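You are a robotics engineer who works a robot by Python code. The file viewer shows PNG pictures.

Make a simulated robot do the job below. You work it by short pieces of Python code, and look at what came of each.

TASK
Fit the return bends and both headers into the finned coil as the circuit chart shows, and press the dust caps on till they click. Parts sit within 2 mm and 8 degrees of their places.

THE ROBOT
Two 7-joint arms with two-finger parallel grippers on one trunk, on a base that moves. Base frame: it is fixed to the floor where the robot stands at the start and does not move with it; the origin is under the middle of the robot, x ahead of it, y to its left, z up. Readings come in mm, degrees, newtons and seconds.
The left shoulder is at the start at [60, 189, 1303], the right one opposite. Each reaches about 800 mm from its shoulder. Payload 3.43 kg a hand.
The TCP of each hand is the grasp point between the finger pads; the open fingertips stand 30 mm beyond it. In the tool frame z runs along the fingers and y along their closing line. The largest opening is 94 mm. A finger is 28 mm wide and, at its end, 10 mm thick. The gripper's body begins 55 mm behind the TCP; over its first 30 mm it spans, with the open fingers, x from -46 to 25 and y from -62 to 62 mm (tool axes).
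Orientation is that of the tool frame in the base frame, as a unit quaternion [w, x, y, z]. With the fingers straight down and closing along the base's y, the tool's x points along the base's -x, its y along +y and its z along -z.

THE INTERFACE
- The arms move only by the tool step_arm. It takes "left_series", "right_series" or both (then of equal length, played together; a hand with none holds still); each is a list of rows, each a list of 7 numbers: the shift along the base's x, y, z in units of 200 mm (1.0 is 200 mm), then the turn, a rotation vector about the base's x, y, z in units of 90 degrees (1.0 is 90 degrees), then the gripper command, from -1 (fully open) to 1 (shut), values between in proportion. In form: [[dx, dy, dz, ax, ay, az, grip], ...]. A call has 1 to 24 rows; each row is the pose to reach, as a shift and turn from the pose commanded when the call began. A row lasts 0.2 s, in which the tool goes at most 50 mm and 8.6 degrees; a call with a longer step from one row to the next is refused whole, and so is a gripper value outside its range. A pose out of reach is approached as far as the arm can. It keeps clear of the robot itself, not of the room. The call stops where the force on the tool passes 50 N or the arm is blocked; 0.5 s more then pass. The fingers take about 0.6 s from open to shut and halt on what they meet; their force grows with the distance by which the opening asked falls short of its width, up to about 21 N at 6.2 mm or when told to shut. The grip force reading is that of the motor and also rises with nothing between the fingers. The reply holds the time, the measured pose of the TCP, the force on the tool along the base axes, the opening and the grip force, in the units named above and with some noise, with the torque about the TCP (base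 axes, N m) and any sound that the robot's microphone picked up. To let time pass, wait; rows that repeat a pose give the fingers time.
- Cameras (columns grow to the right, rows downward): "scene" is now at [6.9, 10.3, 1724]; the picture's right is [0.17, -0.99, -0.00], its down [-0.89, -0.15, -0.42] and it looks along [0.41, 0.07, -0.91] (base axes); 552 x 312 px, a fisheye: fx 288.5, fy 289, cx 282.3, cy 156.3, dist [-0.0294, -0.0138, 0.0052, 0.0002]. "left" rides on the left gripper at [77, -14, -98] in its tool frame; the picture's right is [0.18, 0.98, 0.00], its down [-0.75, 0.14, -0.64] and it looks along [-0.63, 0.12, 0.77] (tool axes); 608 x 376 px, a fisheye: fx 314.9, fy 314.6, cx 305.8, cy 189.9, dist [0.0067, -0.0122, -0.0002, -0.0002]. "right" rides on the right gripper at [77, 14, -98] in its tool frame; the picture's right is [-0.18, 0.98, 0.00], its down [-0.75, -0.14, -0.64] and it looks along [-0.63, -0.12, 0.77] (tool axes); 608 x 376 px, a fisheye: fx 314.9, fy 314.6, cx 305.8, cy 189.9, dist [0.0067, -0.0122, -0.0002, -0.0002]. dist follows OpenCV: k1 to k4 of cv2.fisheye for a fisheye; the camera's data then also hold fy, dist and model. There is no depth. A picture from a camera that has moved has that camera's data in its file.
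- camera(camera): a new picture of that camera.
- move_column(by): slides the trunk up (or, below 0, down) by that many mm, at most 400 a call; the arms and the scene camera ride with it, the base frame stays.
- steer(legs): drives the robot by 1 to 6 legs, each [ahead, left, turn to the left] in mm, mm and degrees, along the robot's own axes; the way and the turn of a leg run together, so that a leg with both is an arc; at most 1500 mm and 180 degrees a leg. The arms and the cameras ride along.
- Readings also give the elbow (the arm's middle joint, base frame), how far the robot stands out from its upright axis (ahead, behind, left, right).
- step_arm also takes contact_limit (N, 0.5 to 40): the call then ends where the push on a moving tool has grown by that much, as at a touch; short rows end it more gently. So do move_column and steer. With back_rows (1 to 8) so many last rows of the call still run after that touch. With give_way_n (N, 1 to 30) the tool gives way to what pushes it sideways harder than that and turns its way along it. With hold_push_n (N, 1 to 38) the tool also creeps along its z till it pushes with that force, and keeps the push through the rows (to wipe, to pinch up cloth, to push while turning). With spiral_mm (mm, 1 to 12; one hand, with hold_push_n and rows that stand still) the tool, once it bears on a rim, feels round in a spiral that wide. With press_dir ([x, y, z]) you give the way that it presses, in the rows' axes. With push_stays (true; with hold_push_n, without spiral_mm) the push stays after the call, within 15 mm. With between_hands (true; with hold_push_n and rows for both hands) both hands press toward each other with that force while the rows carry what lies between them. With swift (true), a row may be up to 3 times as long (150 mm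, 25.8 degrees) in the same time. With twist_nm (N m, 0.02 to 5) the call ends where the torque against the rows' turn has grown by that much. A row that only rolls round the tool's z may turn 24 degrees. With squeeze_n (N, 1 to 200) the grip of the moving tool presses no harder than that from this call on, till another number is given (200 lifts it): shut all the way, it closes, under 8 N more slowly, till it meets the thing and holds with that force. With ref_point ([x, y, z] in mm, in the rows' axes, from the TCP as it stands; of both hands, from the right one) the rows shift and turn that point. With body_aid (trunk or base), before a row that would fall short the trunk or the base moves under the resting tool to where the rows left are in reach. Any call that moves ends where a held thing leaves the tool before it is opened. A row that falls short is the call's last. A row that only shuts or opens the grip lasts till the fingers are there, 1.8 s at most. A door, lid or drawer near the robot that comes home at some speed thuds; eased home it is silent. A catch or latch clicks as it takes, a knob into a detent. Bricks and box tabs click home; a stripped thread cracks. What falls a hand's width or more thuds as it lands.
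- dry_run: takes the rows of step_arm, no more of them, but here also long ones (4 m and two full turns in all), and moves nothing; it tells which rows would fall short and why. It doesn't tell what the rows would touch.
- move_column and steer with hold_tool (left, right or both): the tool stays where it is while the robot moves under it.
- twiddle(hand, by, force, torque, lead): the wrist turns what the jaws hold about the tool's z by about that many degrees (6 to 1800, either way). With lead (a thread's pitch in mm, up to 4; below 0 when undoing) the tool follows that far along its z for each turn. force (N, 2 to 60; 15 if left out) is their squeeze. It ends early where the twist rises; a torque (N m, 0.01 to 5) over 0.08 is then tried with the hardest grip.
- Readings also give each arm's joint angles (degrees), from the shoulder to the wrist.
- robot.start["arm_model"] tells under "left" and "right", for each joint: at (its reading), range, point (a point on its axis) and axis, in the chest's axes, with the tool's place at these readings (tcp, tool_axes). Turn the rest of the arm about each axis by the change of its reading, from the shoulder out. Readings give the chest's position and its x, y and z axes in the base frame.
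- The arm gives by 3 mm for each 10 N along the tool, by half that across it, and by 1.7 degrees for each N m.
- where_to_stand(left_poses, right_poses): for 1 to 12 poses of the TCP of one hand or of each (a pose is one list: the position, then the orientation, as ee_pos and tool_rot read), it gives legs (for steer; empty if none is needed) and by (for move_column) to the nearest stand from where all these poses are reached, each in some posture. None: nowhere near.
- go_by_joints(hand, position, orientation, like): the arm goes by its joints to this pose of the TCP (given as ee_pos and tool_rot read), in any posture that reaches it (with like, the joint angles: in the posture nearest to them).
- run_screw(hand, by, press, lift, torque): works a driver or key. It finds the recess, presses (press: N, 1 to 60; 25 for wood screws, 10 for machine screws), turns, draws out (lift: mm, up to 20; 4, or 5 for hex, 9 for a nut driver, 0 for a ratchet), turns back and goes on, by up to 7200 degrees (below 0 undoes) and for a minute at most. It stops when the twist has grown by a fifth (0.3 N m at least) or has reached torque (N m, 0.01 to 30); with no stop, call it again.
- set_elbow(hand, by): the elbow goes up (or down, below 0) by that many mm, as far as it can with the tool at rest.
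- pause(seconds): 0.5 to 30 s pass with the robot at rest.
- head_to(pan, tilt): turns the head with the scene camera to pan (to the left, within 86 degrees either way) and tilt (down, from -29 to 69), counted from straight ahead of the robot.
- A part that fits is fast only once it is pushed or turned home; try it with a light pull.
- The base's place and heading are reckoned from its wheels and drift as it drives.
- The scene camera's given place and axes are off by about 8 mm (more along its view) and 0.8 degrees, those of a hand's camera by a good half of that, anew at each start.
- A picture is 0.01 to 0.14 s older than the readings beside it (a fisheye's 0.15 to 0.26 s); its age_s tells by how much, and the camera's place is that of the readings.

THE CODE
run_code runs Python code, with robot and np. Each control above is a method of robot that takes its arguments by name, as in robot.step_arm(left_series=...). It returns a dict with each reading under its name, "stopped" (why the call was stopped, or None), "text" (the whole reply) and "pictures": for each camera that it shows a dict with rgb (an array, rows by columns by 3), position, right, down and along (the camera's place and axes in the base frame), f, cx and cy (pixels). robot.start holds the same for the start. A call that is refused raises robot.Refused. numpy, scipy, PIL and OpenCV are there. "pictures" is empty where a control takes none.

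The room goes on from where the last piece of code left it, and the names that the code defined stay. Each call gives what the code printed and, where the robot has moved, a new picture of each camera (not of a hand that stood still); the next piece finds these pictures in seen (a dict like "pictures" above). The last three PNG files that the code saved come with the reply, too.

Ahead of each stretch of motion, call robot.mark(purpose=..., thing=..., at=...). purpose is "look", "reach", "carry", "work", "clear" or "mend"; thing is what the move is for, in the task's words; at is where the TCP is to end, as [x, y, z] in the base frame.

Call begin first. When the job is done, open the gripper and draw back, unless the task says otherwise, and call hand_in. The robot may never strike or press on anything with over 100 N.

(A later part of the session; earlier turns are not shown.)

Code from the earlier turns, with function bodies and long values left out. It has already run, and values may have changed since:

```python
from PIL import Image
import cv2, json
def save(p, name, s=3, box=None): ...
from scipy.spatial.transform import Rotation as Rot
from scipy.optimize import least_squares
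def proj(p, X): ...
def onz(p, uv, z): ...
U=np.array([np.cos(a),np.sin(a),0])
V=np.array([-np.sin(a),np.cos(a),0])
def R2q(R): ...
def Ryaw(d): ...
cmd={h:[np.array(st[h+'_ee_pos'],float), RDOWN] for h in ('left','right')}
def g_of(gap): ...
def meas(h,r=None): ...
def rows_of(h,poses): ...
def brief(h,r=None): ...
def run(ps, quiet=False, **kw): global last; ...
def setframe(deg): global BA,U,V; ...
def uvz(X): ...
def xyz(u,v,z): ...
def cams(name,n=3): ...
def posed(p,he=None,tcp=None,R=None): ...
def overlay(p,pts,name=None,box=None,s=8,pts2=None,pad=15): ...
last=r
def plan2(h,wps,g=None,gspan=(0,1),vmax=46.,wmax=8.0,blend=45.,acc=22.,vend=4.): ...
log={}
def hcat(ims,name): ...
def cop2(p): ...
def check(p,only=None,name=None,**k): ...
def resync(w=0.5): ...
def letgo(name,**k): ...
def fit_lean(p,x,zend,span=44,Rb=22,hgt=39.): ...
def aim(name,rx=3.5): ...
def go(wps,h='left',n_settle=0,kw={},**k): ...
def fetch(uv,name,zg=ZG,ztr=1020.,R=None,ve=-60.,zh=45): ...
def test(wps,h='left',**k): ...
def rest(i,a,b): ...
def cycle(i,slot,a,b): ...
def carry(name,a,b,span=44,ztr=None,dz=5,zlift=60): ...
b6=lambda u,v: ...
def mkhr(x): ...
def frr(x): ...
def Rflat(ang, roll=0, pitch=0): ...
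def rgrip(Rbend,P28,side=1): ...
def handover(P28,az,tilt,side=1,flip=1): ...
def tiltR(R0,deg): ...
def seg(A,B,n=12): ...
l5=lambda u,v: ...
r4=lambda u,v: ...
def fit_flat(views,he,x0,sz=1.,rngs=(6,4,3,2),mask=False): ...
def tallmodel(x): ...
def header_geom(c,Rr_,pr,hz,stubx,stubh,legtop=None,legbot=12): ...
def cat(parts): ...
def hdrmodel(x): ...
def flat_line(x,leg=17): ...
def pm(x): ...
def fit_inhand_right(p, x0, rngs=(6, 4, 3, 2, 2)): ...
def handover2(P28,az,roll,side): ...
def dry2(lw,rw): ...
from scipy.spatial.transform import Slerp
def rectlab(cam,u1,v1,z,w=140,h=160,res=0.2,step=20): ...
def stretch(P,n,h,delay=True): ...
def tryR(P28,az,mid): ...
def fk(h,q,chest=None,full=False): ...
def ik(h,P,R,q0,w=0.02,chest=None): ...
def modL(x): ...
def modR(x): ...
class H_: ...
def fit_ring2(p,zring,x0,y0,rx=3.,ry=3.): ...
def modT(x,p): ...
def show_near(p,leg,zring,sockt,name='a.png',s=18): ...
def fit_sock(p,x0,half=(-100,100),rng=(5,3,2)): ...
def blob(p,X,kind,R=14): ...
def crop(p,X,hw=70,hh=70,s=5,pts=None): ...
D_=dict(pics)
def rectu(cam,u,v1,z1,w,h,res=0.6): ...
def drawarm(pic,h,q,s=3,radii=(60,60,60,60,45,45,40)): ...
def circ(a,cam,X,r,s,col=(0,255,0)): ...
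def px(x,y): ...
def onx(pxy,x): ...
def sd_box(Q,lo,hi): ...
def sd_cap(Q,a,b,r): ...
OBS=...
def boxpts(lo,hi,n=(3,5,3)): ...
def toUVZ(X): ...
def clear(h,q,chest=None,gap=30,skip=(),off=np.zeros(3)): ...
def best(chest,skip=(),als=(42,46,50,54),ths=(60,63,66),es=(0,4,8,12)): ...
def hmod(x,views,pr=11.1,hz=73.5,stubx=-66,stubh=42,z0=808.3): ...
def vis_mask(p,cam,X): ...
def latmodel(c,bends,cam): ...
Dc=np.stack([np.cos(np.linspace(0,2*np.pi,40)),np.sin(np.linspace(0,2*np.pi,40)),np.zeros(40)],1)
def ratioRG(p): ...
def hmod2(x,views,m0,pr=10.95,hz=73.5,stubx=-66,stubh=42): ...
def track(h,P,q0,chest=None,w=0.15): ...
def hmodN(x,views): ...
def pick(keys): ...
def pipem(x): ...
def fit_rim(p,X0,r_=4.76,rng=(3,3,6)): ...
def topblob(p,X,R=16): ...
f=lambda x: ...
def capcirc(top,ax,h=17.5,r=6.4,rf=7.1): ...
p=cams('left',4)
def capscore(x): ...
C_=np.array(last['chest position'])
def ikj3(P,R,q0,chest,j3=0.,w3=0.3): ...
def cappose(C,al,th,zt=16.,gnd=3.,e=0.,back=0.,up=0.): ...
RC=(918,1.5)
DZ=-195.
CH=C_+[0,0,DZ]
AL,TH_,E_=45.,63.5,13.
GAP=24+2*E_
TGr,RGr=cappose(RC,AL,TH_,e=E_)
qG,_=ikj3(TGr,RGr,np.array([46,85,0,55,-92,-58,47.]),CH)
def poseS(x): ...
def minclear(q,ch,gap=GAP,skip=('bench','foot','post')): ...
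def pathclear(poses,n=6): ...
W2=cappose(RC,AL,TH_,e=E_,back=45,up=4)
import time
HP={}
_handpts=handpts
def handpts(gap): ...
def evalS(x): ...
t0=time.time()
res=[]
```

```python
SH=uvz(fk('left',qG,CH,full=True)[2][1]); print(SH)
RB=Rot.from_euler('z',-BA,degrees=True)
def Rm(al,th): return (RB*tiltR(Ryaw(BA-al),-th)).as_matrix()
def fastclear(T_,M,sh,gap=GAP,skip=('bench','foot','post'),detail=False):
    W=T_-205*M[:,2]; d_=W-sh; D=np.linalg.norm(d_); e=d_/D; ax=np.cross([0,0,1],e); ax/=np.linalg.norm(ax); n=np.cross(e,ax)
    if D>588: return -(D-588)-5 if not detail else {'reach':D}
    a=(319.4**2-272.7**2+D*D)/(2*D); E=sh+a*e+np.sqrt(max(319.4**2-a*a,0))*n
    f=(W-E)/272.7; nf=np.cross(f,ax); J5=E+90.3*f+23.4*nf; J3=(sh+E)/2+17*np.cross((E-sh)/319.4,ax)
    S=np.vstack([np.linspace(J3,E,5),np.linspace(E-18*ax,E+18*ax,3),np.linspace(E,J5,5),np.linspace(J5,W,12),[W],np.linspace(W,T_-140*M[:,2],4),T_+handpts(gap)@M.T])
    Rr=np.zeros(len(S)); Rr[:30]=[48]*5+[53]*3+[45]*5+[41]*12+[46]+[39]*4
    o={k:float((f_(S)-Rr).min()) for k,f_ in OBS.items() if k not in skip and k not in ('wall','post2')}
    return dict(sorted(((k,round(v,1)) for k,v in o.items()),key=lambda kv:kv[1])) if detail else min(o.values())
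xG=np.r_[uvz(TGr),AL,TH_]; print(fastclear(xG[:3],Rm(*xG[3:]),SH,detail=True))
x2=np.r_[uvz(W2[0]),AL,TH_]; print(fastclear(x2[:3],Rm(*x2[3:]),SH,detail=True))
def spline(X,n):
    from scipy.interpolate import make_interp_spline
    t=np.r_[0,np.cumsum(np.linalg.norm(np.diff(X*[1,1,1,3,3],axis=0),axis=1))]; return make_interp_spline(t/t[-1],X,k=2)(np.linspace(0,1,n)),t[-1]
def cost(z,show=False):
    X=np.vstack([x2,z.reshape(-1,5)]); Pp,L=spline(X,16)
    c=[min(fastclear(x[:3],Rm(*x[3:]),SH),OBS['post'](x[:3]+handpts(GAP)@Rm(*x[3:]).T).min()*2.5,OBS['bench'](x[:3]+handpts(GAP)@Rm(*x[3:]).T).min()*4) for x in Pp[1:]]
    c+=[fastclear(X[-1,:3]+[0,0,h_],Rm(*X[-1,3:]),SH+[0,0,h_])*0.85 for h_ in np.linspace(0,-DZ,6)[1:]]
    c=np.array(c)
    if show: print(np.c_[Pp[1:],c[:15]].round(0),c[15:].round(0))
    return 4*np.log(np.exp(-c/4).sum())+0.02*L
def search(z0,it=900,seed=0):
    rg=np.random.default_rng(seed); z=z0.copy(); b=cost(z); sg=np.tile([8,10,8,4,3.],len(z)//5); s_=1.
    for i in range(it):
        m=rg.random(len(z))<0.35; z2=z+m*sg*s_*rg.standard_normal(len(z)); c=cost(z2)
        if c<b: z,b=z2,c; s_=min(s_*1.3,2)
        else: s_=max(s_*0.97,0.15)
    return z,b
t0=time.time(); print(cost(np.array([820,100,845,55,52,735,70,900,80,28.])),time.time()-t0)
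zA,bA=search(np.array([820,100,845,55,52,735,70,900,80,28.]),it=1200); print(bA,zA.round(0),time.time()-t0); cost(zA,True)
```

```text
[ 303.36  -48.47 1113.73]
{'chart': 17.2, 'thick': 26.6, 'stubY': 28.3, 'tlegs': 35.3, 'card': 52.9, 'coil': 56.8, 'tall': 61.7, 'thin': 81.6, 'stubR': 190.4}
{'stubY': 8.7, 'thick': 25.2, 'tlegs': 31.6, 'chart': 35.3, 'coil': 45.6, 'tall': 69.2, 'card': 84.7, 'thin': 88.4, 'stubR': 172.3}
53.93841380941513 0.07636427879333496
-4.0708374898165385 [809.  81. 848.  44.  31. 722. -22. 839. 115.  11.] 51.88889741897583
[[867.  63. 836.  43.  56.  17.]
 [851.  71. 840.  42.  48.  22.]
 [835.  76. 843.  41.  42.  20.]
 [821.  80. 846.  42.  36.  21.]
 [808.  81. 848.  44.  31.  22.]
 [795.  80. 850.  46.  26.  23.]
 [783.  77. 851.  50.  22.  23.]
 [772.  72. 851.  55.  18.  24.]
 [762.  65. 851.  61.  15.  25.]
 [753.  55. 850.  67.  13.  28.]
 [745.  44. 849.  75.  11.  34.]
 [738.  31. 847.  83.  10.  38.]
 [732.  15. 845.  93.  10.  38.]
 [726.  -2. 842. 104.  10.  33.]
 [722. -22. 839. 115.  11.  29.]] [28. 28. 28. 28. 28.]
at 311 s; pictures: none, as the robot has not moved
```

```python
x2=np.r_[uvz(cappose(RC,AL,TH_,e=E_,back=20,up=2)[0]),AL,TH_-2.5]; print(fastclear(x2[:3],Rm(*x2[3:]),SH,detail=True))
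def cost(z,show=False):
    X=np.vstack([x2,z.reshape(-1,5)]); Pp,L=spline(X,16); c=[]
    for x in Pp[1:]:
        M=Rm(*x[3:]); Hh=x[:3]+handpts(GAP)@M.T
        c.append(min(fastclear(x[:3],M,SH),OBS['post'](Hh).min()*2.5,OBS['bench'](Hh).min()*4,OBS['foot'](Hh).min()*3))
    c+=[fastclear(X[-1,:3]+[0,0,h_],Rm(*X[-1,3:]),SH+[0,0,h_])*0.8 for h_ in np.linspace(0,-DZ,6)]
    c=np.array(c)
    if show: print(np.c_[Pp[1:],c[:15]].round(0),(c[15:]/0.8).round(0),L)
    return 4*np.log(np.exp(-c/4).sum())+0.03*L+0.2*max(0,X[-1,3]-85)
best_=None
for seed,z0 in enumerate(([850,62,838,42,45,790,65,855,50,25,735,40,890,80,15.],[850,62,838,42,45,790,50,860,45,22,740,0,900,70,12.])):
    z,b=search(np.array(z0),it=1100,seed=seed); print(b,z.round(0))
    if best_ is None or b<best_[1]: best_=(z,b)
zA=best_[0]; cost(zA,True)
```

```text
{'chart': 16.1, 'stubY': 26.0, 'thick': 36.7, 'tlegs': 43.2, 'coil': 59.1, 'card': 67.0, 'tall': 74.5, 'thin': 90.1, 'stubR': 186.9}
-4.733448875678398 [844.  74. 854.  32.  48. 809.  80. 839.  50.  40. 725.  10. 918.  83.  24.]
-4.67325261241331 [841.  75. 853.  29.  46. 808.  76. 842.  50.  40. 729. -43. 861.  85.  18.]
[[886.  48. 841.  37.  57.  22.]
 [871.  59. 849.  33.  54.  21.]
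 [858.  67. 853.  31.  51.  24.]
 [845.  73. 854.  32.  48.  23.]
 [833.  78. 851.  36.  45.  24.]
 [822.  80. 845.  42.  43.  25.]
 [811.  81. 840.  49.  41.  28.]
 [800.  79. 839.  55.  38.  30.]
 [790.  75. 840.  60.  36.  33.]
 [779.  70. 845.  66.  34.  33.]
 [768.  62. 854.  70.  32.  30.]
 [757.  52. 865.  74.  30.  28.]
 [746.  40. 880.  78.  28.  34.]
 [735.  26. 897.  81.  26.  37.]
 [725.  10. 918.  83.  24.  37.]] [37. 46. 47. 47. 47. 47.] 337.0176399130084
at 311 s; pictures: none, as the robot has not moved
```

```python
zB=np.array([852,68,847,37,50, 803,79,843,52,38, 728,18,905,82,22.]); cost(zB,True)
xS=zB[-5:]; PS,RS=poseS(xS)
qS,e=ikj3(PS,RS,np.array([44,50,-5,96,-146,-47,48.]),CH,j3=-5); print(qS.round(0),e)
q=np.array(last['left_joint angles']); Pn,Rn=cmd['left']
q1,_=ik('left',Pn+[0,0,40],Rn,q,w=0.15)
for f_ in np.linspace(0,1,11):
    qq=q1+(qS-q1)*f_; P_,R_=fk('left',qq); print(round(f_,1),uvz(P_).round(0),list(clear('left',qq,gap=30).items())[:2])
qR=np.array(last['right_joint angles']); P_,R_,pts=fk('right',qR,full=True); print('right',uvz(P_),uvz(P_+R_.apply([77,14,-98])),uvz(pts[5]))
qR2,e=ik('right',P_,R_,qR,w=0.15,chest=CH); print(qR2.round(0),e)
```

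```text
[[888.  47. 837.  40.  58.  -0.]
 [874.  56. 843.  37.  55.  23.]
 [861.  64. 846.  37.  52.  21.]
 [847.  70. 847.  38.  49.  25.]
 [834.  75. 846.  41.  46.  16.]
 [821.  78. 844.  45.  42.  28.]
 [808.  79. 843.  50.  39.  31.]
 [796.  78. 844.  55.  36.  30.]
 [785.  76. 847.  59.  34.  28.]
 [774.  71. 851.  63.  31.  27.]
 [763.  64. 858.  67.  29.  27.]
 [754.  56. 867.  71.  27.  29.]
 [745.  45. 878.  75.  25.  30.]
 [736.  33. 890.  79.  23.  33.]
 [728.  18. 905.  82.  22.  40.]] [40. 44. 44. 44. 44. 44.] 303.93878801207995
[  43.   50.   -5.  101. -147.  -43.   53.] 0.00011324517971691417
0.0 [ 613.  156. 1102.] [('stubY', (30.1, 'hand')), ('thick', (62.8, 'hand'))]
0.1 [ 647.  181. 1111.] [('stubY', (35.6, 'hand')), ('thick', (67.7, 'hand'))]
0.2 [ 686.  193. 1121.] [('stubY', (71.0, 'hand')), ('thick', (91.3, 'hand'))]
0.3 [ 725.  190. 1131.] [('chart', (56.6, 'hand')), ('stubY', (108.7, 'hand'))]
0.4 [ 760.  174. 1138.] [('chart', (19.7, 'hand')), ('post', (117.1, 'hand'))]
0.5 [ 786.  147. 1141.] [('chart', (-7.0, 'hand')), ('post', (89.2, 'hand'))]
0.6 [ 800.  114. 1138.] [('chart', (-8.9, 'hand')), ('post', (63.9, 'hand'))]
0.7 [ 800.   79. 1132.] [('chart', (-8.7, 'hand')), ('post', (41.3, 'hand'))]
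0.8 [ 786.   49. 1122.] [('chart', (-3.7, 'hand')), ('post', (9.5, 'hand'))]
0.9 [ 761.   28. 1110.] [('chart', (24.4, 'hand')), ('post', (29.4, 'hand'))]
1.0 [ 728.   18. 1100.] [('chart', (43.6, 'hand')), ('post', (48.6, 'hand'))]
right [ 529.24 -683.37  949.09] [ 445.02 -603.31  901.92] [ 370.67 -566.21 1005.26]
[ 14.  48.  10. 128.  -2. -80.   0.] 0.41272242410439813
at 311 s; pictures: none, as the robot has not moved
```

```python
for B in ((560,120,1100),(530,90,1100),(515,60,1095)):
  for xs in (xS,np.array([720,0,905,85,20.])):
    q1,_=ik('left',xyz(*B),Rn,q,w=0.15)
    qS_,e=ikj3(*poseS(xs),np.array([44,50,-5,96,-146,-47,48.]),CH,j3=-5)
    o=[(minclear(q1+(qS_-q1)*f_,None,gap=30,skip=()),round(f_,2)) for f_ in np.linspace(0,1,21)]
    print(B,xs[:3],q1.round(0),min(o),min(fk('left',q1+(qS_-q1)*f_)[0][2] for f_ in np.linspace(0,1,21)).round(0))
```

```text
(560, 120, 1100) [728.  18. 905.] [  52.   -5.   61.   97.  -17.   25. -103.] ((4.7, 'chart', 'hand'), np.float64(0.7)) 1100.0
(560, 120, 1100) [720.   0. 905.] [  52.   -5.   61.   97.  -17.   25. -103.] ((12.2, 'chart', 'hand'), np.float64(0.65)) 1100.0
(530, 90, 1100) [728.  18. 905.] [ 50. -12.  63. 105. -20.  22. -98.] ((18.5, 'chart', 'hand'), np.float64(0.7)) 1100.0
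(530, 90, 1100) [720.   0. 905.] [ 50. -12.  63. 105. -20.  22. -98.] ((26.5, 'chart', 'hand'), np.float64(0.7)) 1100.0
(515, 60, 1095) [728.  18. 905.] [ 45. -17.  66. 109. -22.  20. -90.] ((26.3, 'chart', 'hand'), np.float64(0.7)) 1095.0
(515, 60, 1095) [720.   0. 905.] [ 45. -17.  66. 109. -22.  20. -90.] ((35.0, 'chart', 'hand'), np.float64(0.7)) 1095.0
at 311 s; pictures: none, as the robot has not moved
```

```python
q1,_=ik('left',Pn+[0,0,40]-U*6,Rn,q,w=0.15)
def legs(qB):
    o=[];Pp=[]
    for a_,b_ in ((q1,qB),(qB,qS)):
        for f_ in np.linspace(0,1,9)[1:]:
            qq=a_+(b_-a_)*f_; o.append(minclear(qq,None,gap=30,skip=())); Pp.append(uvz(fk('left',qq)[0]))
    Pp=np.array(Pp); return min(o),np.linalg.norm(np.diff(Pp,axis=0),axis=1).sum().round(0),Pp[7].round(0),Pp[:,2].min().round(0)
for qB in ([49,10,48,97,-140,-12,35],[49,12,45,100,-135,-18,30],[48,8,50,100,-140,-8,35],[48,15,42,100,-145,-20,42],[50,5,56,95,-130,-10,20]):
    print(qB,legs(np.array(qB,float)))
```

```text
[49, 10, 48, 97, -140, -12, 35] ((30.9, 'stubY', 'hand'), np.float64(268.0), array([ 660.,   89., 1094.]), np.float64(1094.0))
[49, 12, 45, 100, -135, -18, 30] ((29.3, 'stubY', 'hand'), np.float64(283.0), array([ 646.,   63., 1089.]), np.float64(1089.0))
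[48, 8, 50, 100, -140, -8, 35] ((30.6, 'stubY', 'hand'), np.float64(266.0), array([ 643.,   84., 1086.]), np.float64(1086.0))
[48, 15, 42, 100, -145, -20, 42] ((29.8, 'stubY', 'hand'), np.float64(301.0), array([ 642.,   59., 1084.]), np.float64(1084.0))
[50, 5, 56, 95, -130, -10, 20] ((29.7, 'stubY', 'hand'), np.float64(262.0), array([ 650.,   91., 1087.]), np.float64(1087.0))
at 311 s; pictures: none, as the robot has not moved
```

```python
name='red dust cap'
qB=np.array([49,9,47,97,-140,-12,35.])
print([list(clear('left',qB+(qS-qB)*f_,gap=50).items())[0] for f_ in np.linspace(0,1,7)])
Pn,Rn=cmd['left'][0].copy(),cmd['left'][1]
robot.mark(purpose='clear',thing='yellow dust cap',at=(Pn+[0,0,46]).tolist())
r=run({'left':[(Pn+[0,0,dz]-U*du,Rn,g_of(g_)) for dz,du,g_ in ((10,0,30),(28,1,38),(46,5,GAP))]})
offL=meas('left')[0]-fk('left',r['left_joint angles'])[0]; print(offL)
def goj(P_,R_,like):
    global last
    r=robot.go_by_joints(hand='left',position=[float(x) for x in P_],orientation=[float(x) for x in R2q(R_)],like=[float(x) for x in like]); last=r
    cmd['left']=[np.array(P_,float),R_]; brief('left'); print(r['left_joint angles'],r['chest position'],cmd['left'][0]-meas('left')[0]); return r
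robot.mark(purpose='reach',thing=name,at=TGr.tolist())
PB,RB_=fk('left',qB); r=goj(PB+offL,RB_,qB)
assert not r['stopped'] and np.abs(np.array(r['left_joint angles'])-qB).max()<25, r['text']
qq=np.array(r['left_joint angles']); cl=[minclear(qq+(qS-qq)*f_,None,gap=GAP,skip=()) for f_ in np.linspace(0,1,9)]; print(min(cl))
assert min(cl)[0]>22
r=goj(PS-[0,0,DZ],RS,qS)
print(list(clear('left',r['left_joint angles'],gap=GAP).items())[:3])
```

```text
[('stubY', (63.4, 'hand')), ('thick', (72.9, 'hand')), ('chart', (76.5, 'hand')), ('chart', (66.3, 'hand')), ('chart', (57.9, 'hand')), ('chart', (50.9, 'hand')), ('chart', (43.6, 'hand'))]
left t 312.6 pos [ 492.4  389.3 1108. ] ypr [-65.88   3.09   7.06] F [0.2, 0.6, -0.3] T [0.0, 0.0, 0.04] gap 50.5 gf 0.0 stop None
[ 2.8  -1.47  0.55]
left t 315.3 pos [ 577.1  355.4 1108.3] ypr [-56.74 -17.15   8.49] F [-0.4, 0.8, -0.6] T [0.01, 0.0, 0.0] gap 50.5 gf 0.2 stop None
[48.8, 30.2, 8.8, 121.6, -102.3, -7.8, -3.3] [240.7, -110.0, 1306.7] [-0.83  0.62 -1.07]
Traceback (most recent call last):
  File "code163", line 14, in <module>
    assert not r['stopped'] and np.abs(np.array(r['left_joint angles'])-qB).max()<25, r['text']
           ^^^^^^^^^^^^^^^^^^^^^^^^^^^^^^^^^^^^^^^^^^^^^^^^^^^^^^^^^^^^^^^^^^^^^^^^^
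AssertionError: t: 315.3
left_ee_pos: [577.1, 355.4, 1108.3]
left_tool_rot: [0.096, 0.478, 0.862, 0.135]
left_ft_force: [-0.4, 0.8, -0.6]
left_ft_torque: [0.01, 0.0, 0.0]
left_finger_gap: 50.5
left_grasp_force: 0.2
left_joint angles: [48.8, 30.2, 8.8, 121.6, -102.3, -7.8, -3.3]
left_elbow: [433.6, 233.4, 1547.3]
right_ee_pos: [763.8, -409.5, 948.7]
right_tool_rot: [0.598, 0.089, 0.794, -0.064]
right_ft_force: [-0.8, -0.9, 0.2]
right_ft_torque: [0.01, 0.06, 0.0]
right_finger_gap: 69.4
right_grasp_force: 0.0
right_joint angles: [14.2, 82.4, 13.6, 98.1, -1.5, -88.3, -0.1]
right_elbow: [598.7, -376.2, 1276.9]
trunk travel left (down, up): [-882.0, 108.0]
robot x, y, heading: [239.1, -110.7, 0.3]
stands out: [566.0, 256.0, 534.0, 351.0]
chest position: [240.7, -110.0, 1306.7]
chest axes: [[1.0, 0.0032, -0.0017], [-0.0032, 1.0, -0.0006], [0.0017, 0.0006, 1.0]]
head pan, tilt: [28.1, 43.9]
at 315 s; pictures: scene, left
```

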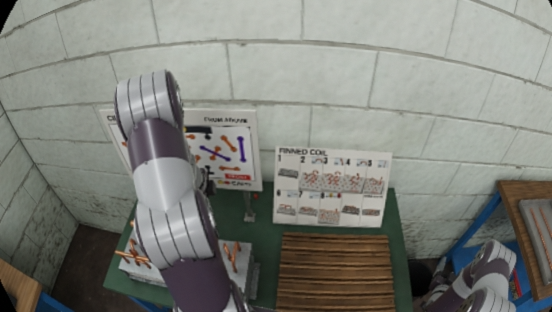

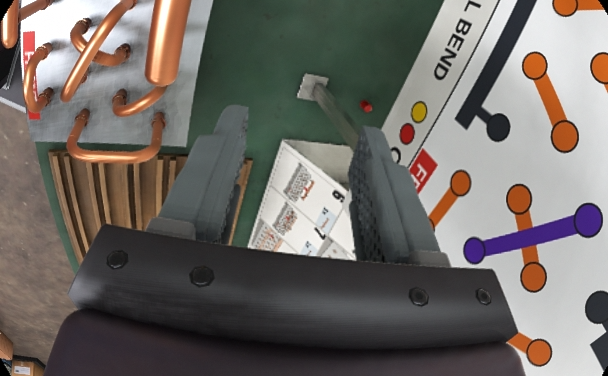

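```python
q=np.array(last['left_joint angles']); C_=np.array(last['chest position']); print(meas('left')[0]-fk('left',q)[0])
wps=[(PS-[0,0,DZ],RS)]; P=plan2('left',wps,vmax=26,vend=3); T_=track('left',P,q); print(T_.round(0)); print(test(wps,vmax=26,vend=3))
print([minclear(t_[:7],None,gap=GAP,skip=()) for t_ in T_])
pB=cams('left',4); camB=posed(pB)
hcat([rectlab(camB,970,90,799.,w=200,h=190,res=0.25),rectu(camB,822,150,1040,260,250,res=0.35)],'a.png')
```

```text
[ 1.77 -1.43  0.12]
[[  48.   36.    1.  122. -122.  -12.   18.    2.]
 [  46.   41.   -3.  117. -140.  -21.   39.    1.]
 [  44.   45.   -5.  111. -146.  -31.   48.    0.]
 [  43.   49.   -7.  105. -147.  -39.   51.    0.]
 [  43.   51.   -7.  103. -147.  -43.   53.    0.]]
(5, 'every row is in reach')
[(68.1, 'thick', 'hand'), (76.3, 'thick', 'hand'), (65.2, 'chart', 'hand'), (50.4, 'chart', 'hand'), (43.7, 'chart', 'hand')]
at 315 s; pictures: scene, a.png
```

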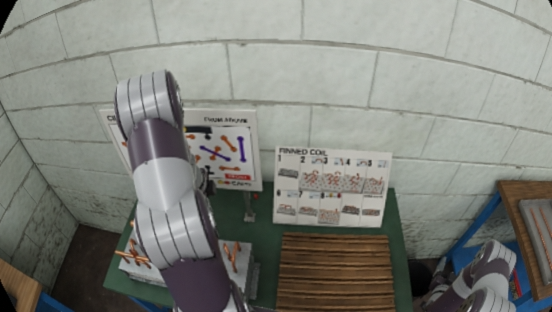

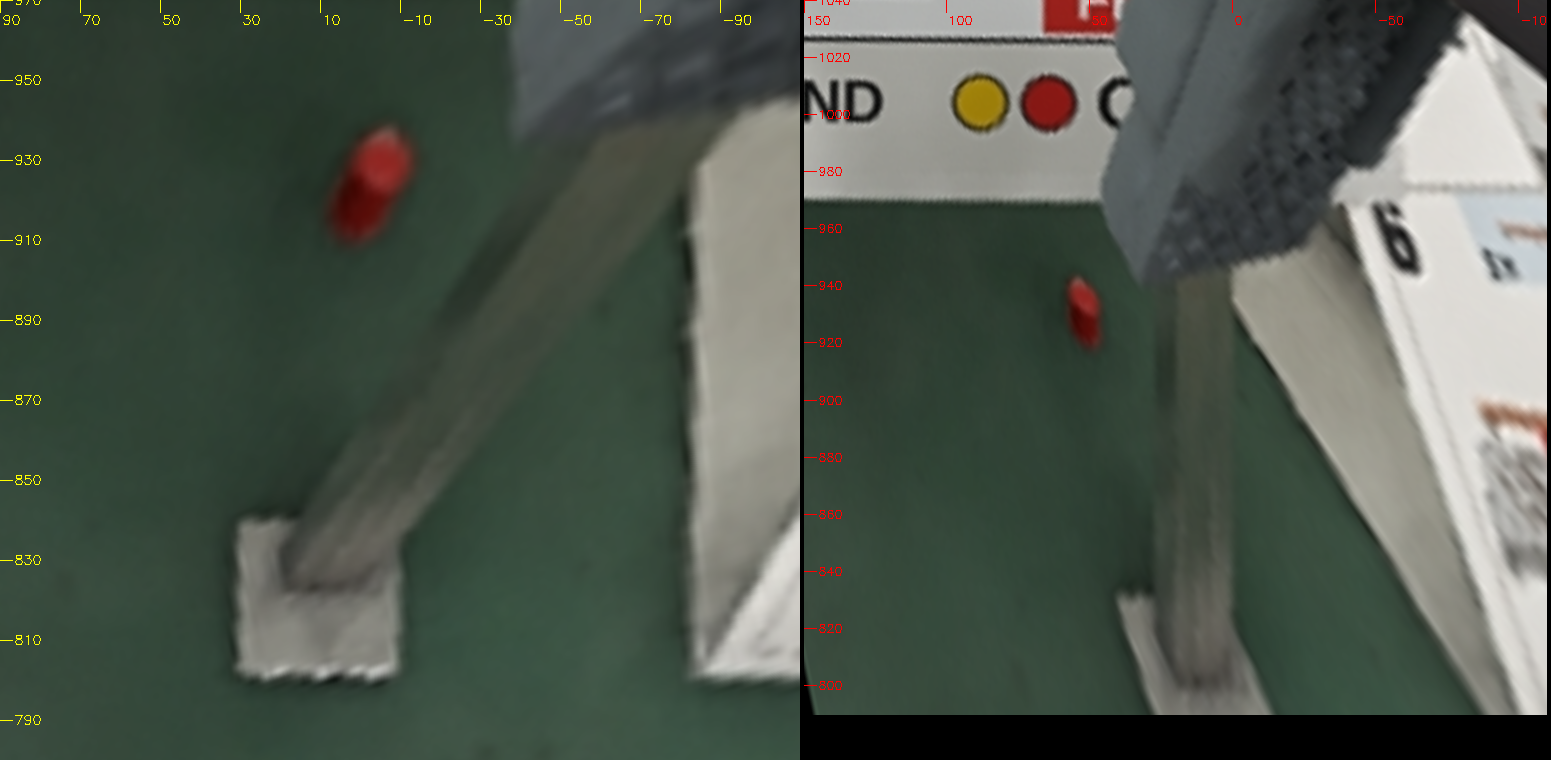

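```python
OBS['chart']=lambda Q:sd_box(Q,(816,-58,976),(826,478,1335)); OBS['post']=lambda Q:sd_box(Q,(821,0,790),(833.5,20.5,1300))
robot.mark(purpose='reach',thing=name,at=TGr.tolist())
r=go(wps,vmax=26,vend=3); q=np.array(r['left_joint angles']); print(q,r['chest position'])
C_=np.array(r['chest position']); DZ=1110-C_[2]
cl=[minclear(q,C_+[0,0,h_],gap=GAP,skip=()) for h_ in np.linspace(0,DZ,9)]; print(cl)
assert min(cl)[0]>30
r=robot.move_column(by=float(DZ),hold_tool='right'); last=r
cmd['left'][0]=cmd['left'][0]+[0,0,r['chest position'][2]-C_[2]]; cmd['right']=list(meas('right'))
brief('left'); brief('right'); print(r['chest position'],r['left_joint angles'],r['right_joint angles'],cmd['left'][0]-meas('left')[0],r['stopped'])
pS=cams('left',4); save(pS,'a.png',s=3)
```

```text
left t 316.9 pos [ 657.4  313.4 1101. ] ypr [-60.01 -11.16 -18.96] F [0.8, 0.7, 0.6] T [-0.04, 0.02, -0.01] gap 50.5 gf 0.0 stop None
   rows 5 cmd-meas [ 0.34 -0.85 -1.  ]
[  43.2   54.   -13.2  105.4 -147.8  -43.3   53. ] [240.8, -110.1, 1306.7]
[(41.8, 'chart', 'hand'), (41.8, 'chart', 'hand'), (41.8, 'chart', 'hand'), (41.8, 'chart', 'hand'), (41.8, 'chart', 'hand'), (41.8, 'chart', 'hand'), (41.8, 'chart', 'hand'), (41.1, 'coil', 'hand'), (39.4, 'coil', 'hand')]
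left t 320.4 pos [657.5 313.8 905.1] ypr [-60.03 -11.25 -19.02] F [-0.5, 0.8, 0.5] T [0.02, -0.02, 0.04] gap 50.5 gf 0.0 stop None
right t 320.4 pos [ 763.7 -410.4  950.2] ypr [-39.   -69.75 -36.95] F [-0.5, 0.3, -1.1] T [-0.02, -0.01, -0.01] gap 69.4 gf 0.1 stop None
[240.4, -111.3, 1112.7] [43.1, 54.2, -13.3, 105.4, -147.6, -43.1, 52.9] [14.3, 46.2, 10.9, 127.6, -1.6, -78.9, 0.2] [ 0.24 -1.25  0.9 ] None
at 320 s; pictures: scene, left, a.png
```

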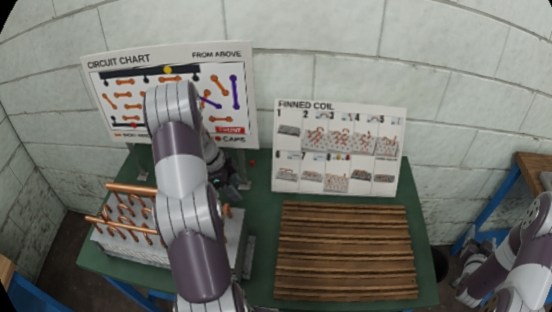

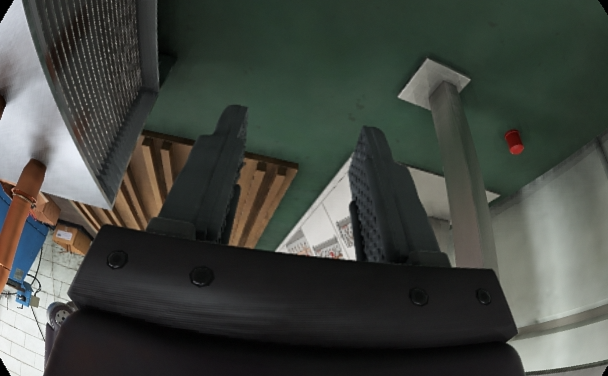

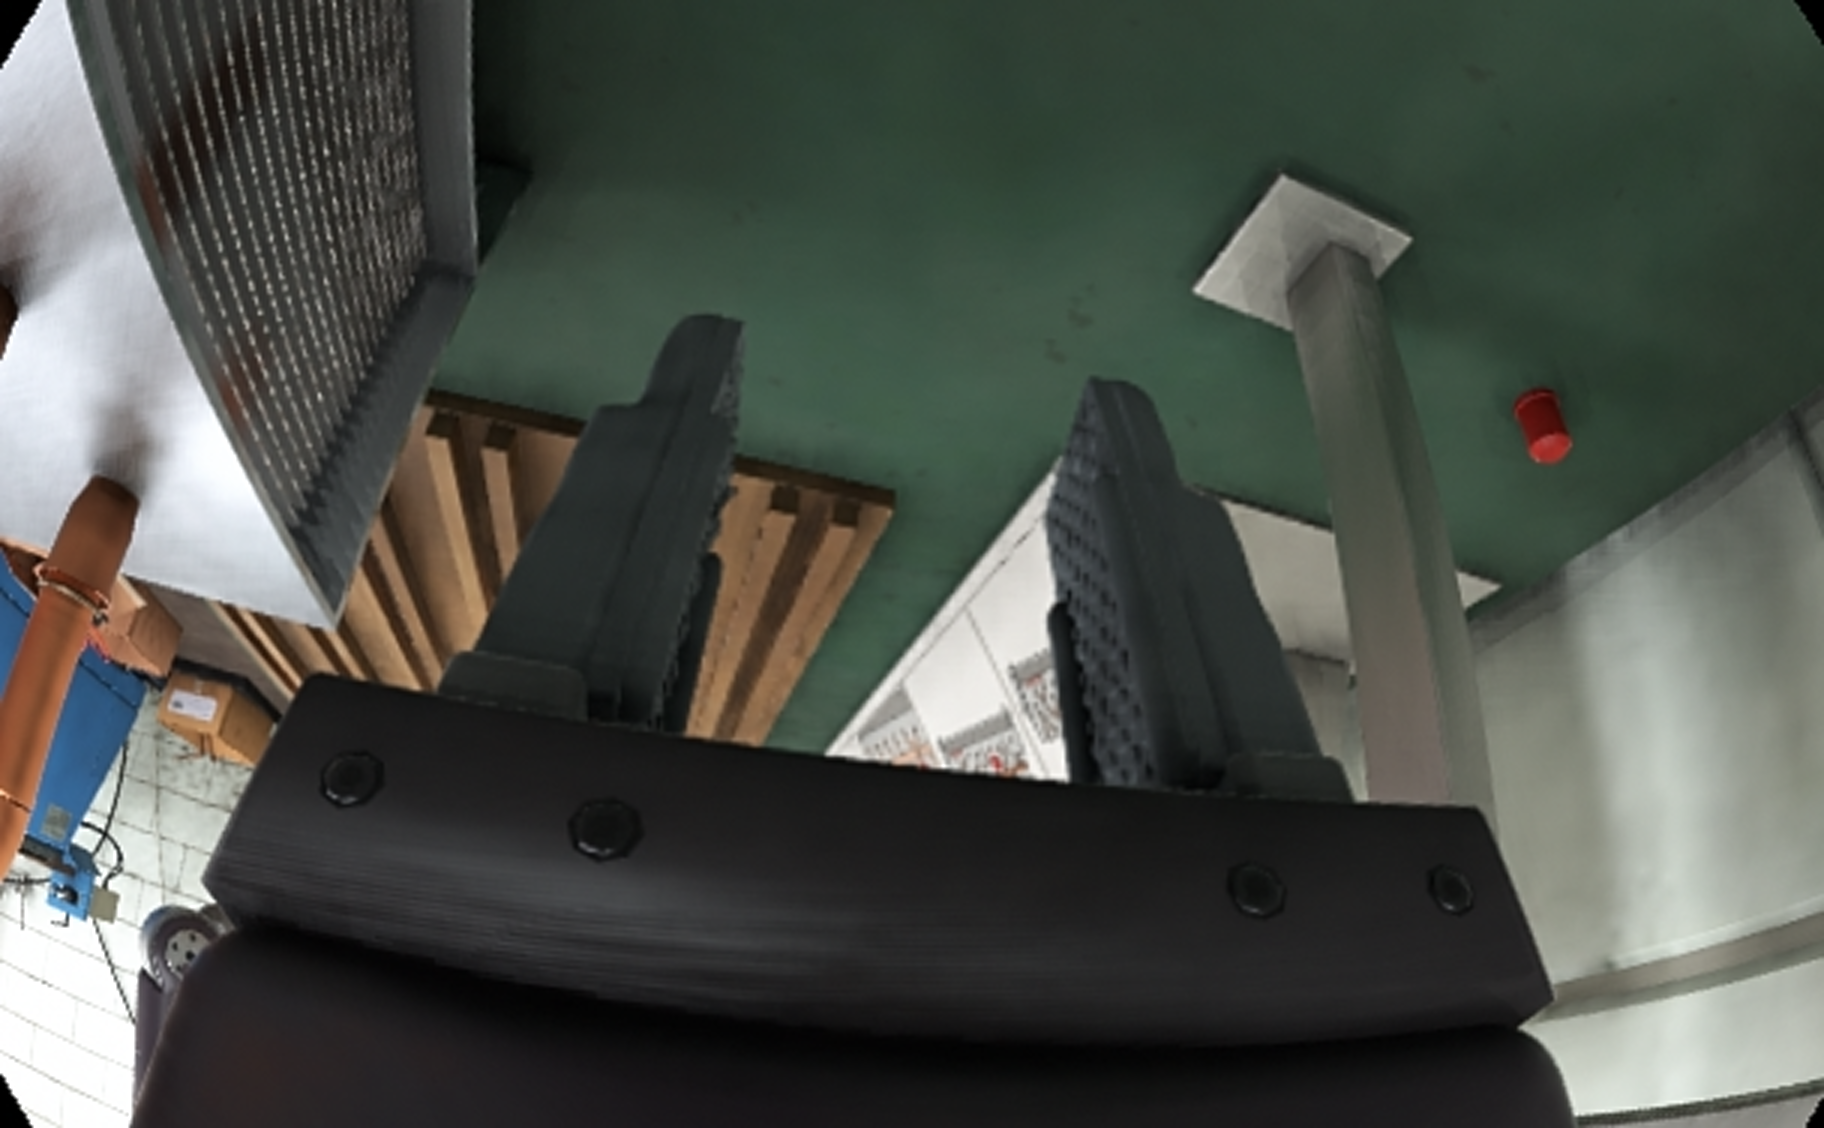

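```python
camS=posed(pS)
for nm,xy,z in (('post FL',(1335,243),801),('post FR',(1288,290),801),('post BL',(1368,262),801),('foot BL',(1412,238),801),('cap top',(1549,447),816.5)): print(nm,uvz(onz(camS,px(*xy),z)[0]))
ob=[(camS,px(1549,447))]
def redtop(p,X,R=12):
    cam=posed(p); q=proj(cam,np.array([X]))[0]; x0,y0=int(max(q[0]-R,0)),int(max(q[1]-R,0)); A=p['rgb'][y0:int(q[1]+R),x0:int(q[0]+R)].astype(float)
    Y=A[...,0]*(A[...,0]>1.8*A[...,1]); m=Y>0.8*np.percentile(Y,98); yy,xx=np.nonzero(m); return np.array([xx.mean()+x0,yy.mean()+y0])
for q_ in (pB,log['yellow dust cap']['Q'],log['thick header']['Q'],D_['short return bend 12Q'],D_['tall return bend 1H']): ob.append((posed(q_),redtop(q_,xyz(918,1.5,816))))
s=least_squares(lambda x:np.concatenate([(proj(o[0],np.array([x]))[0]-o[1]) for o in ob]),xyz(918,1.5,816),loss='soft_l1'); print(uvz(s.x),s.fun.round(1))
SH=uvz(fk('left',last['left_joint angles'],full=True)[2][1]+(meas('left')[0]-fk('left',last['left_joint angles'])[0])); print(SH)
ps=cams('scene',3); a=cv2.resize(ps['rgb'][60:300,60:300],None,fx=6,fy=6,interpolation=cv2.INTER_CUBIC); Image.fromarray(a).save('a.png')
```

```text
post FL [823.54  19.92 801.  ]
post FR [822.14   1.78 801.  ]
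post BL [834.44  19.   801.  ]
foot BL [839.32  30.62 801.  ]
cap top [916.05   1.62 816.5 ]
[917.25   1.4  815.19] [ 0.2 -0.7  0.5 -0.   0.1 -0.1 -0.1  1.   0.3  0.3 -0.7  0.5]
[ 304.68  -49.11 1111.2 ]
at 320 s; pictures: a.png
```

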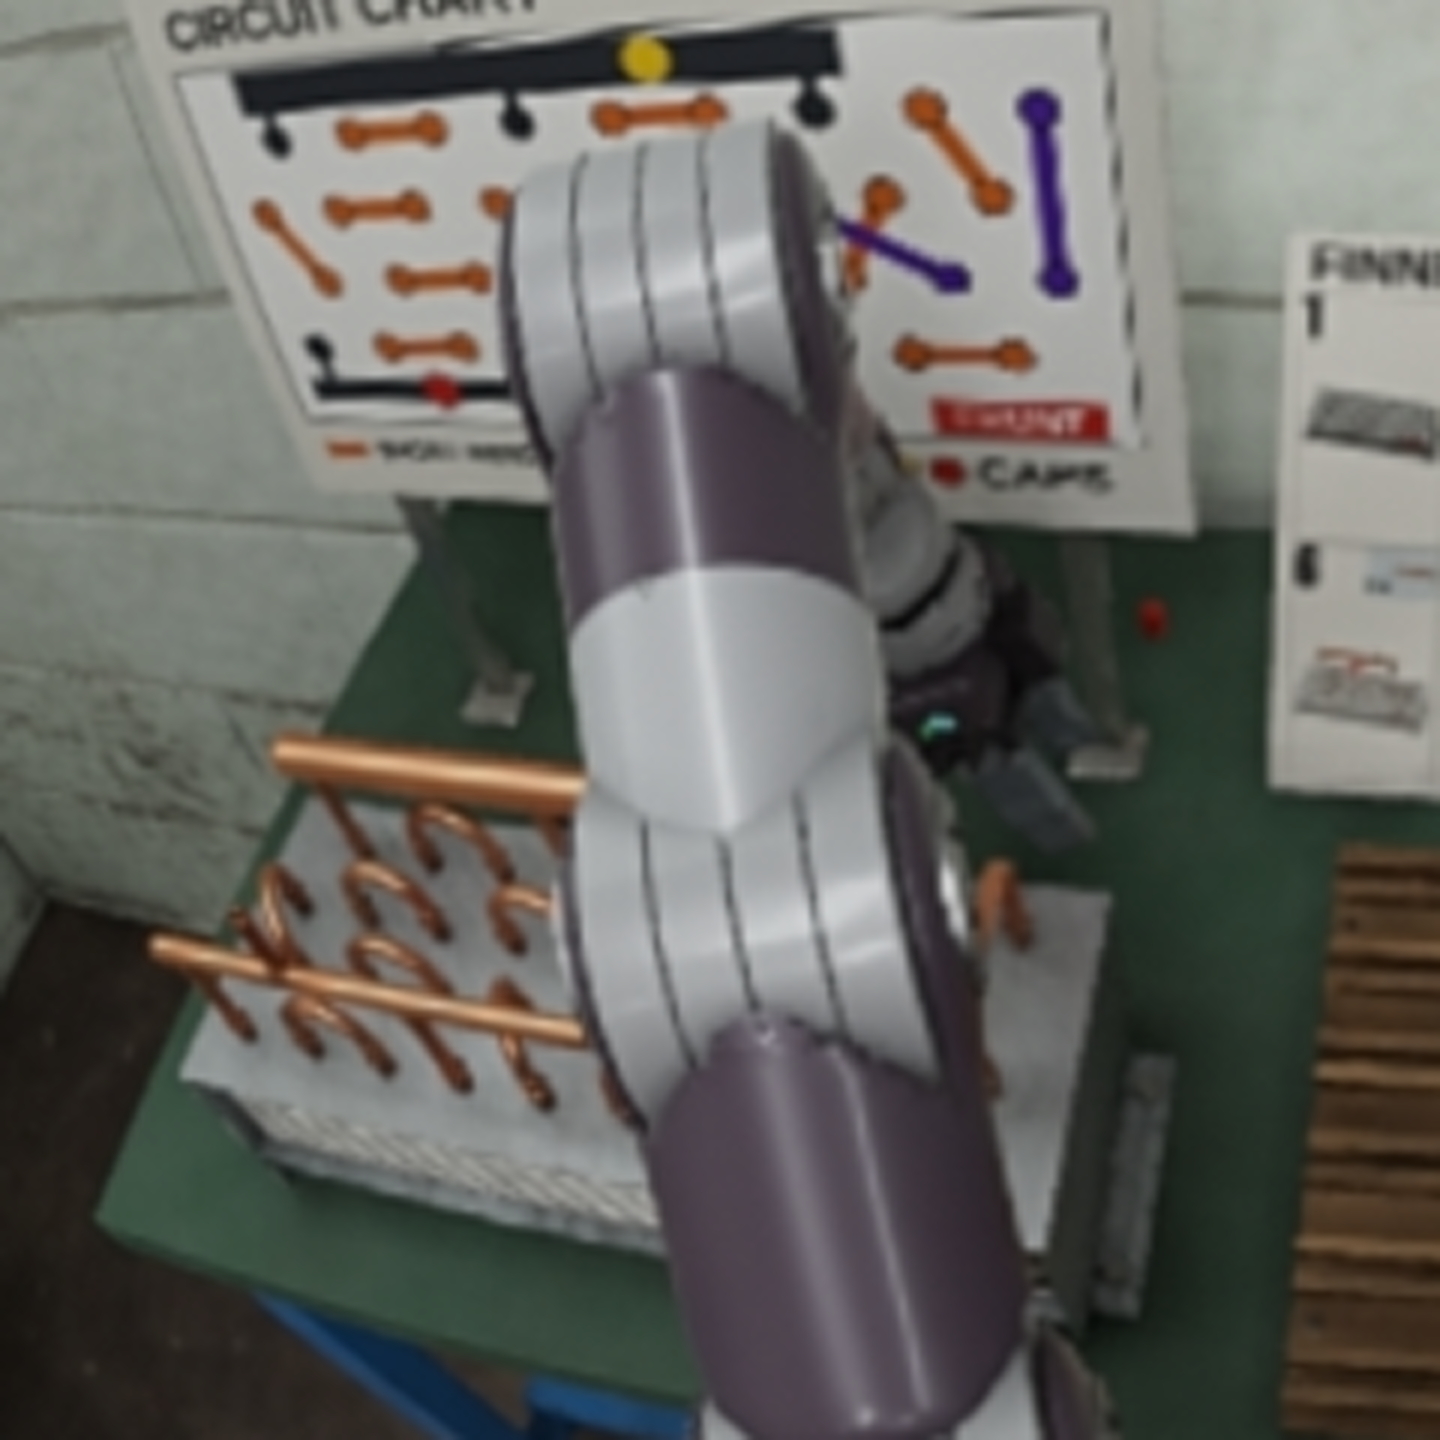

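```python
OBS['post']=lambda Q:sd_box(Q,(821.5,0.5,790),(835,20.5,1300)); RC=(917,1.5)
AL,TH_,E_=46.,63.5,10.; GAP2=46.
TGr,RGr=cappose(RC,AL,TH_,e=E_); xG=np.r_[uvz(TGr),AL,TH_]; print(xG,fastclear(xG[:3],Rm(*xG[3:]),SH,detail=True))
x2=np.r_[uvz(cappose(RC,AL,TH_-3,e=E_+2,back=22,up=5)[0]),AL-1,TH_-3]; print(x2,fastclear(x2[:3],Rm(*x2[3:]),SH,detail=True))
xS=np.r_[uvz(cmd['left'][0]),82,22.]
def cost(z,show=False):
    X=np.vstack([x2,z.reshape(-1,5),xS]); Pp,L=spline(X,22); c=[];rows=[]
    for i,x in enumerate(Pp[1:]):
        M=Rm(*x[3:]); Hh=x[:3]+handpts(50)@M.T
        a_,b_,c_,d_=fastclear(x[:3],M,SH,gap=50),OBS['post'](Hh).min(),OBS['bench'](Hh).min(),OBS['foot'](Hh).min()
        c.append(min(a_,b_*2.0,c_*(3 if i<3 else 2),d_*2.2)); rows.append([a_,b_,c_,d_])
    c=np.array(c); wig=np.abs(np.diff(Pp[:,3])).sum()+np.abs(np.diff(Pp[:,4])).sum()
    if show: print(np.c_[Pp[1:],rows].round(0),L)
    return 4*np.log(np.exp(-c/4).sum())+0.03*L+0.12*wig
zC,b=search(np.array([852,72,849,39,50, 803,83,846,52,38.]),it=900); print(b,zC.round(0)); cost(zC,True)
```

```text
[913.08  19.96 827.92  46.    63.5 ] {'chart': 18.2, 'thick': 28.0, 'stubY': 28.9, 'tlegs': 36.7, 'card': 50.8, 'coil': 57.7, 'tall': 63.5, 'thin': 82.3, 'stubR': 191.0}
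[899.24  37.17 833.96  45.    60.5 ] {'chart': 13.4, 'stubY': 28.9, 'thick': 40.1, 'tlegs': 46.9, 'coil': 62.1, 'card': 68.1, 'tall': 80.3, 'thin': 95.0, 'stubR': 189.5}
9.244358639938485 [834.  79. 859.  42.  50. 812.  87. 846.  55.  46.]
[[886.  46. 843.  42.  58.  19.  12.   5.  30.]
 [874.  55. 850.  40.  56.  18.  10.  17.  29.]
 [863.  62. 855.  39.  54.  18.   9.  27.  26.]
 [852.  68. 858.  39.  52.  21.  11.  30.  26.]
 [843.  74. 860.  40.  51.  21.  12.  31.  27.]
 [835.  79. 859.  42.  50.  21.  11.  30.  28.]
 [828.  82. 856.  45.  49.  23.  15.  27.  28.]
 [821.  85. 852.  49.  48.  23.  19.  22.  27.]
 [816.  87. 848.  53.  47.  24.  25.  18.  28.]
 [809.  87. 845.  57.  46.  26.  31.  15.  29.]
 [803.  87. 844.  61.  45.  28.  37.  13.  32.]
 [796.  85. 843.  64.  43.  29.  43.  13.  35.]
 [790.  82. 845.  68.  42.  29.  43.  14.  39.]
 [783.  78. 848.  70.  40.  28.  38.  17.  40.]
 [775.  73. 852.  73.  38.  28.  34.  21.  39.]
 [768.  67. 857.  75.  36.  28.  30.  26.  39.]
 [760.  59. 864.  77.  33.  25.  28.  33.  41.]
 [753.  51. 873.  79.  31.  27.  31.  41.  45.]
 [745.  41. 882.  80.  28.  32.  38.  50.  53.]
 [736.  30. 893.  81.  25.  35.  43.  61.  65.]
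 [728.  18. 906.  82.  22.  40.  47.  74.  80.]] 302.3943131938295
at 320 s; pictures: none, as the robot has not moved
```

```python
x2=np.r_[uvz(cappose(RC,AL,TH_-1.7,e=E_+2,back=22,up=5)[0]),AL-1.5,TH_-1.7]; print(fastclear(x2[:3],Rm(*x2[3:]),SH,detail=True))
PATH=spline(np.vstack([x2,zC.reshape(-1,5),xS]),400)[0]   # from the cap outwards
k_=np.linspace(0,1,24)[1:]; vel=np.interp(k_,[0,0.12,0.4,0.65,0.9,1],[0.5,1.25,1.35,0.95,0.7,0.35]); s_=np.cumsum(vel)/vel.sum()
rowsIn=[(*poseS(PATH[int(round((1-f_)*399))]),g_of(50)) for f_ in s_]; rowsIn.append(rowsIn[-1])
T_=track('left',rowsIn,np.array(last['left_joint angles'])); offL=meas('left')[0]-fk('left',last['left_joint angles'])[0]
for (P_,R_,_),t_ in list(zip(rowsIn,T_))[::2]: print(uvz(P_).round(0),t_.round(0),[(k,v[0]) for k,v in list(clear('left',t_[:7],gap=50).items())[:3]])
t=robot.dry_run(left_series=rows_of('left',rowsIn))['text']; print(t); assert 'every row' in t
robot.mark(purpose='reach',thing=name,at=TGr.tolist())
r=run({'left':rowsIn}); print(r['left_joint angles'],r['chest position'],cmd['left'][0]-meas('left')[0],r['left_mean force'],[l for l in r['text'].split('\n') if 'heard' in l])
offL=meas('left')[0]-fk('left',last['left_joint angles'])[0]; print(offL,list(clear('left',r['left_joint angles'],gap=50,off=offL).items())[:6])
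p=cams('left',4); save(p,'a.png',s=3)
```

```text
{'chart': 18.5, 'stubY': 26.2, 'thick': 37.1, 'tlegs': 43.8, 'coil': 58.8, 'card': 68.0, 'tall': 77.4, 'thin': 93.2, 'stubR': 187.8}
[734.  26. 897.] [  45.   57.  -13.  103. -145.  -45.   50.    0.] [('chart', 37.3), ('coil', 38.4), ('post', 43.5)]
[751.  49. 874.] [  49.   65.  -14.   94. -141.  -50.   46.    0.] [('chart', 28.0), ('post', 32.1), ('coil', 41.8)]
[769.  68. 857.] [  52.   72.  -14.   86. -136.  -55.   45.    0.] [('bench', 25.1), ('chart', 28.1), ('post', 30.4)]
[786.  80. 846.] [  54.   76.  -14.   80. -130.  -58.   45.    0.] [('bench', 15.4), ('chart', 28.3), ('stubY', 36.4)]
[802.  87. 843.] [  55.   78.  -14.   79. -123.  -57.   46.    0.] [('bench', 13.3), ('stubY', 28.4), ('chart', 30.3)]
[817.  86. 849.] [  55.   76.  -13.   83. -113.  -53.   45.    0.] [('bench', 18.8), ('post', 23.6), ('stubY', 24.7)]
[829.  81. 857.] [  54.   73.  -12.   88. -103.  -48.   42.    0.] [('post', 13.7), ('chart', 22.9), ('stubY', 23.3)]
[843.  74. 860.] [ 52.  73. -12.  89. -95. -46.  40.   0.] [('post', 12.0), ('chart', 21.5), ('stubY', 24.8)]
[858.  65. 857.] [ 51.  75. -12.  87. -90. -47.  39.   0.] [('post', 8.2), ('chart', 20.1), ('foot', 25.6)]
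[874.  54. 850.] [ 50.  79. -12.  82. -89. -49.  39.   0.] [('post', 10.0), ('bench', 15.3), ('chart', 20.1)]
[889.  44. 841.] [ 49.  84. -13.  75. -90. -53.  41.   0.] [('bench', -0.1), ('post', 12.6), ('chart', 20.8)]
[899.  37. 834.] [ 48.  89. -14.  68. -93. -55.  43.   0.] [('bench', -12.0), ('post', 10.6), ('chart', 18.6)]
every row is in reach
left t 325.4 pos [803.3 399.4 833.7] ypr [-36.04 -54.39 -30.76] F [-4.2, -0.8, 7.2] T [0.26, 1.14, 0.24] gap 50.5 gf 0.1 stop None
Traceback (most recent call last):
  File "code168", line 9, in <module>
    r=run({'left':rowsIn}); print(r['left_joint angles'],r['chest position'],cmd['left'][0]-meas('left')[0],r['left_mean force'],[l for l in r['text'].split('\n') if 'heard' in l])
                                                                                                            ~^^^^^^^^^^^^^^^^^^^
KeyError: 'left_mean force'
at 325 s; pictures: scene, left
```

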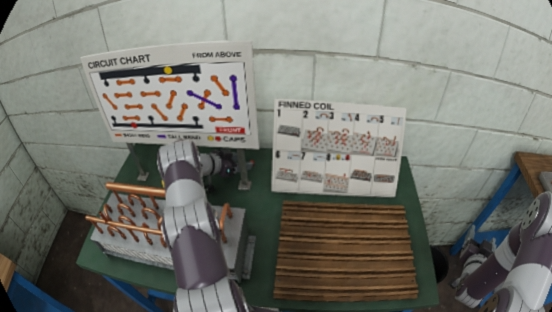

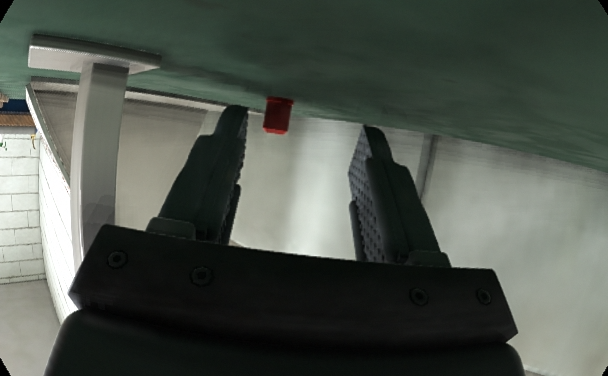

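```python
print(last['text'][:520]); print([l for l in last['text'].split('\n') if 'heard' in l],last['chest position'])
p=cams('left',4); cam=posed(p); zax=p['R'].apply([0,0,1]); print('tcp',uvz(p['tcp']),'theta',np.degrees(np.arccos(-zax[2])),'alpha',-np.degrees(np.arctan2(zax@V,zax@U)),'cam',uvz(cam['position']),'cmd',uvz(cmd['left'][0]))
def capmodel(B,ax=np.array([0,0,1.]),h=17.0,r=6.4,rf=7.1):
    e1=np.cross(ax,[0.3,1,0.1]); e1/=np.linalg.norm(e1); e2=np.cross(ax,e1); C=Dc[:,:1]*e1+Dc[:,1:2]*e2
    return np.vstack([B+rf*C,B+ax*h+r*C])
postp=np.array([xyz(u_,v_,z_) for u_,v_ in ((822,1),(822,20),(835,20),(835,1)) for z_ in (801,810,820,830,840,850)])
hcat([overlay(p,proj(cam,capmodel(xyz(917,1.5,799))),box=(250,80,310,150),s=12),overlay(p,proj(cam,postp),box=(10,20,190,230),s=4)],'a.png')
```

```text
t: 325.4
left_ee_pos: [803.3, 399.4, 833.7]
left_tool_rot: [0.492, 0.15, 0.853, -0.088]
left_ft_force: [-4.2, -0.8, 7.2]
left_ft_torque: [0.26, 1.14, 0.24]
left_finger_gap: 50.5
left_grasp_force: 0.1
left_joint angles: [48.3, 86.0, -11.3, 68.1, -93.7, -53.9, 44.4]
left_elbow: [511.0, 318.1, 1130.0]
right_ee_pos: [763.8, -410.8, 948.3]
right_tool_rot: [0.6, 0.088, 0.792, -0.064]
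right_ft_force: [-0.3, -0.1, -0.4]
right_ft_torque: [0.0, -0.02, -0.03]
right_finger_gap: 69.4
right_grasp_force: 0.1
right_joint angles: [
[] [240.0, -110.1, 1110.7]
tcp [896.3   38.14 833.7 ] theta 59.97733591290915 alpha 44.11428281623636 cam [801.61 114.32 818.17] cmd [899.24  37.17 833.51]
at 325 s; pictures: a.png
```

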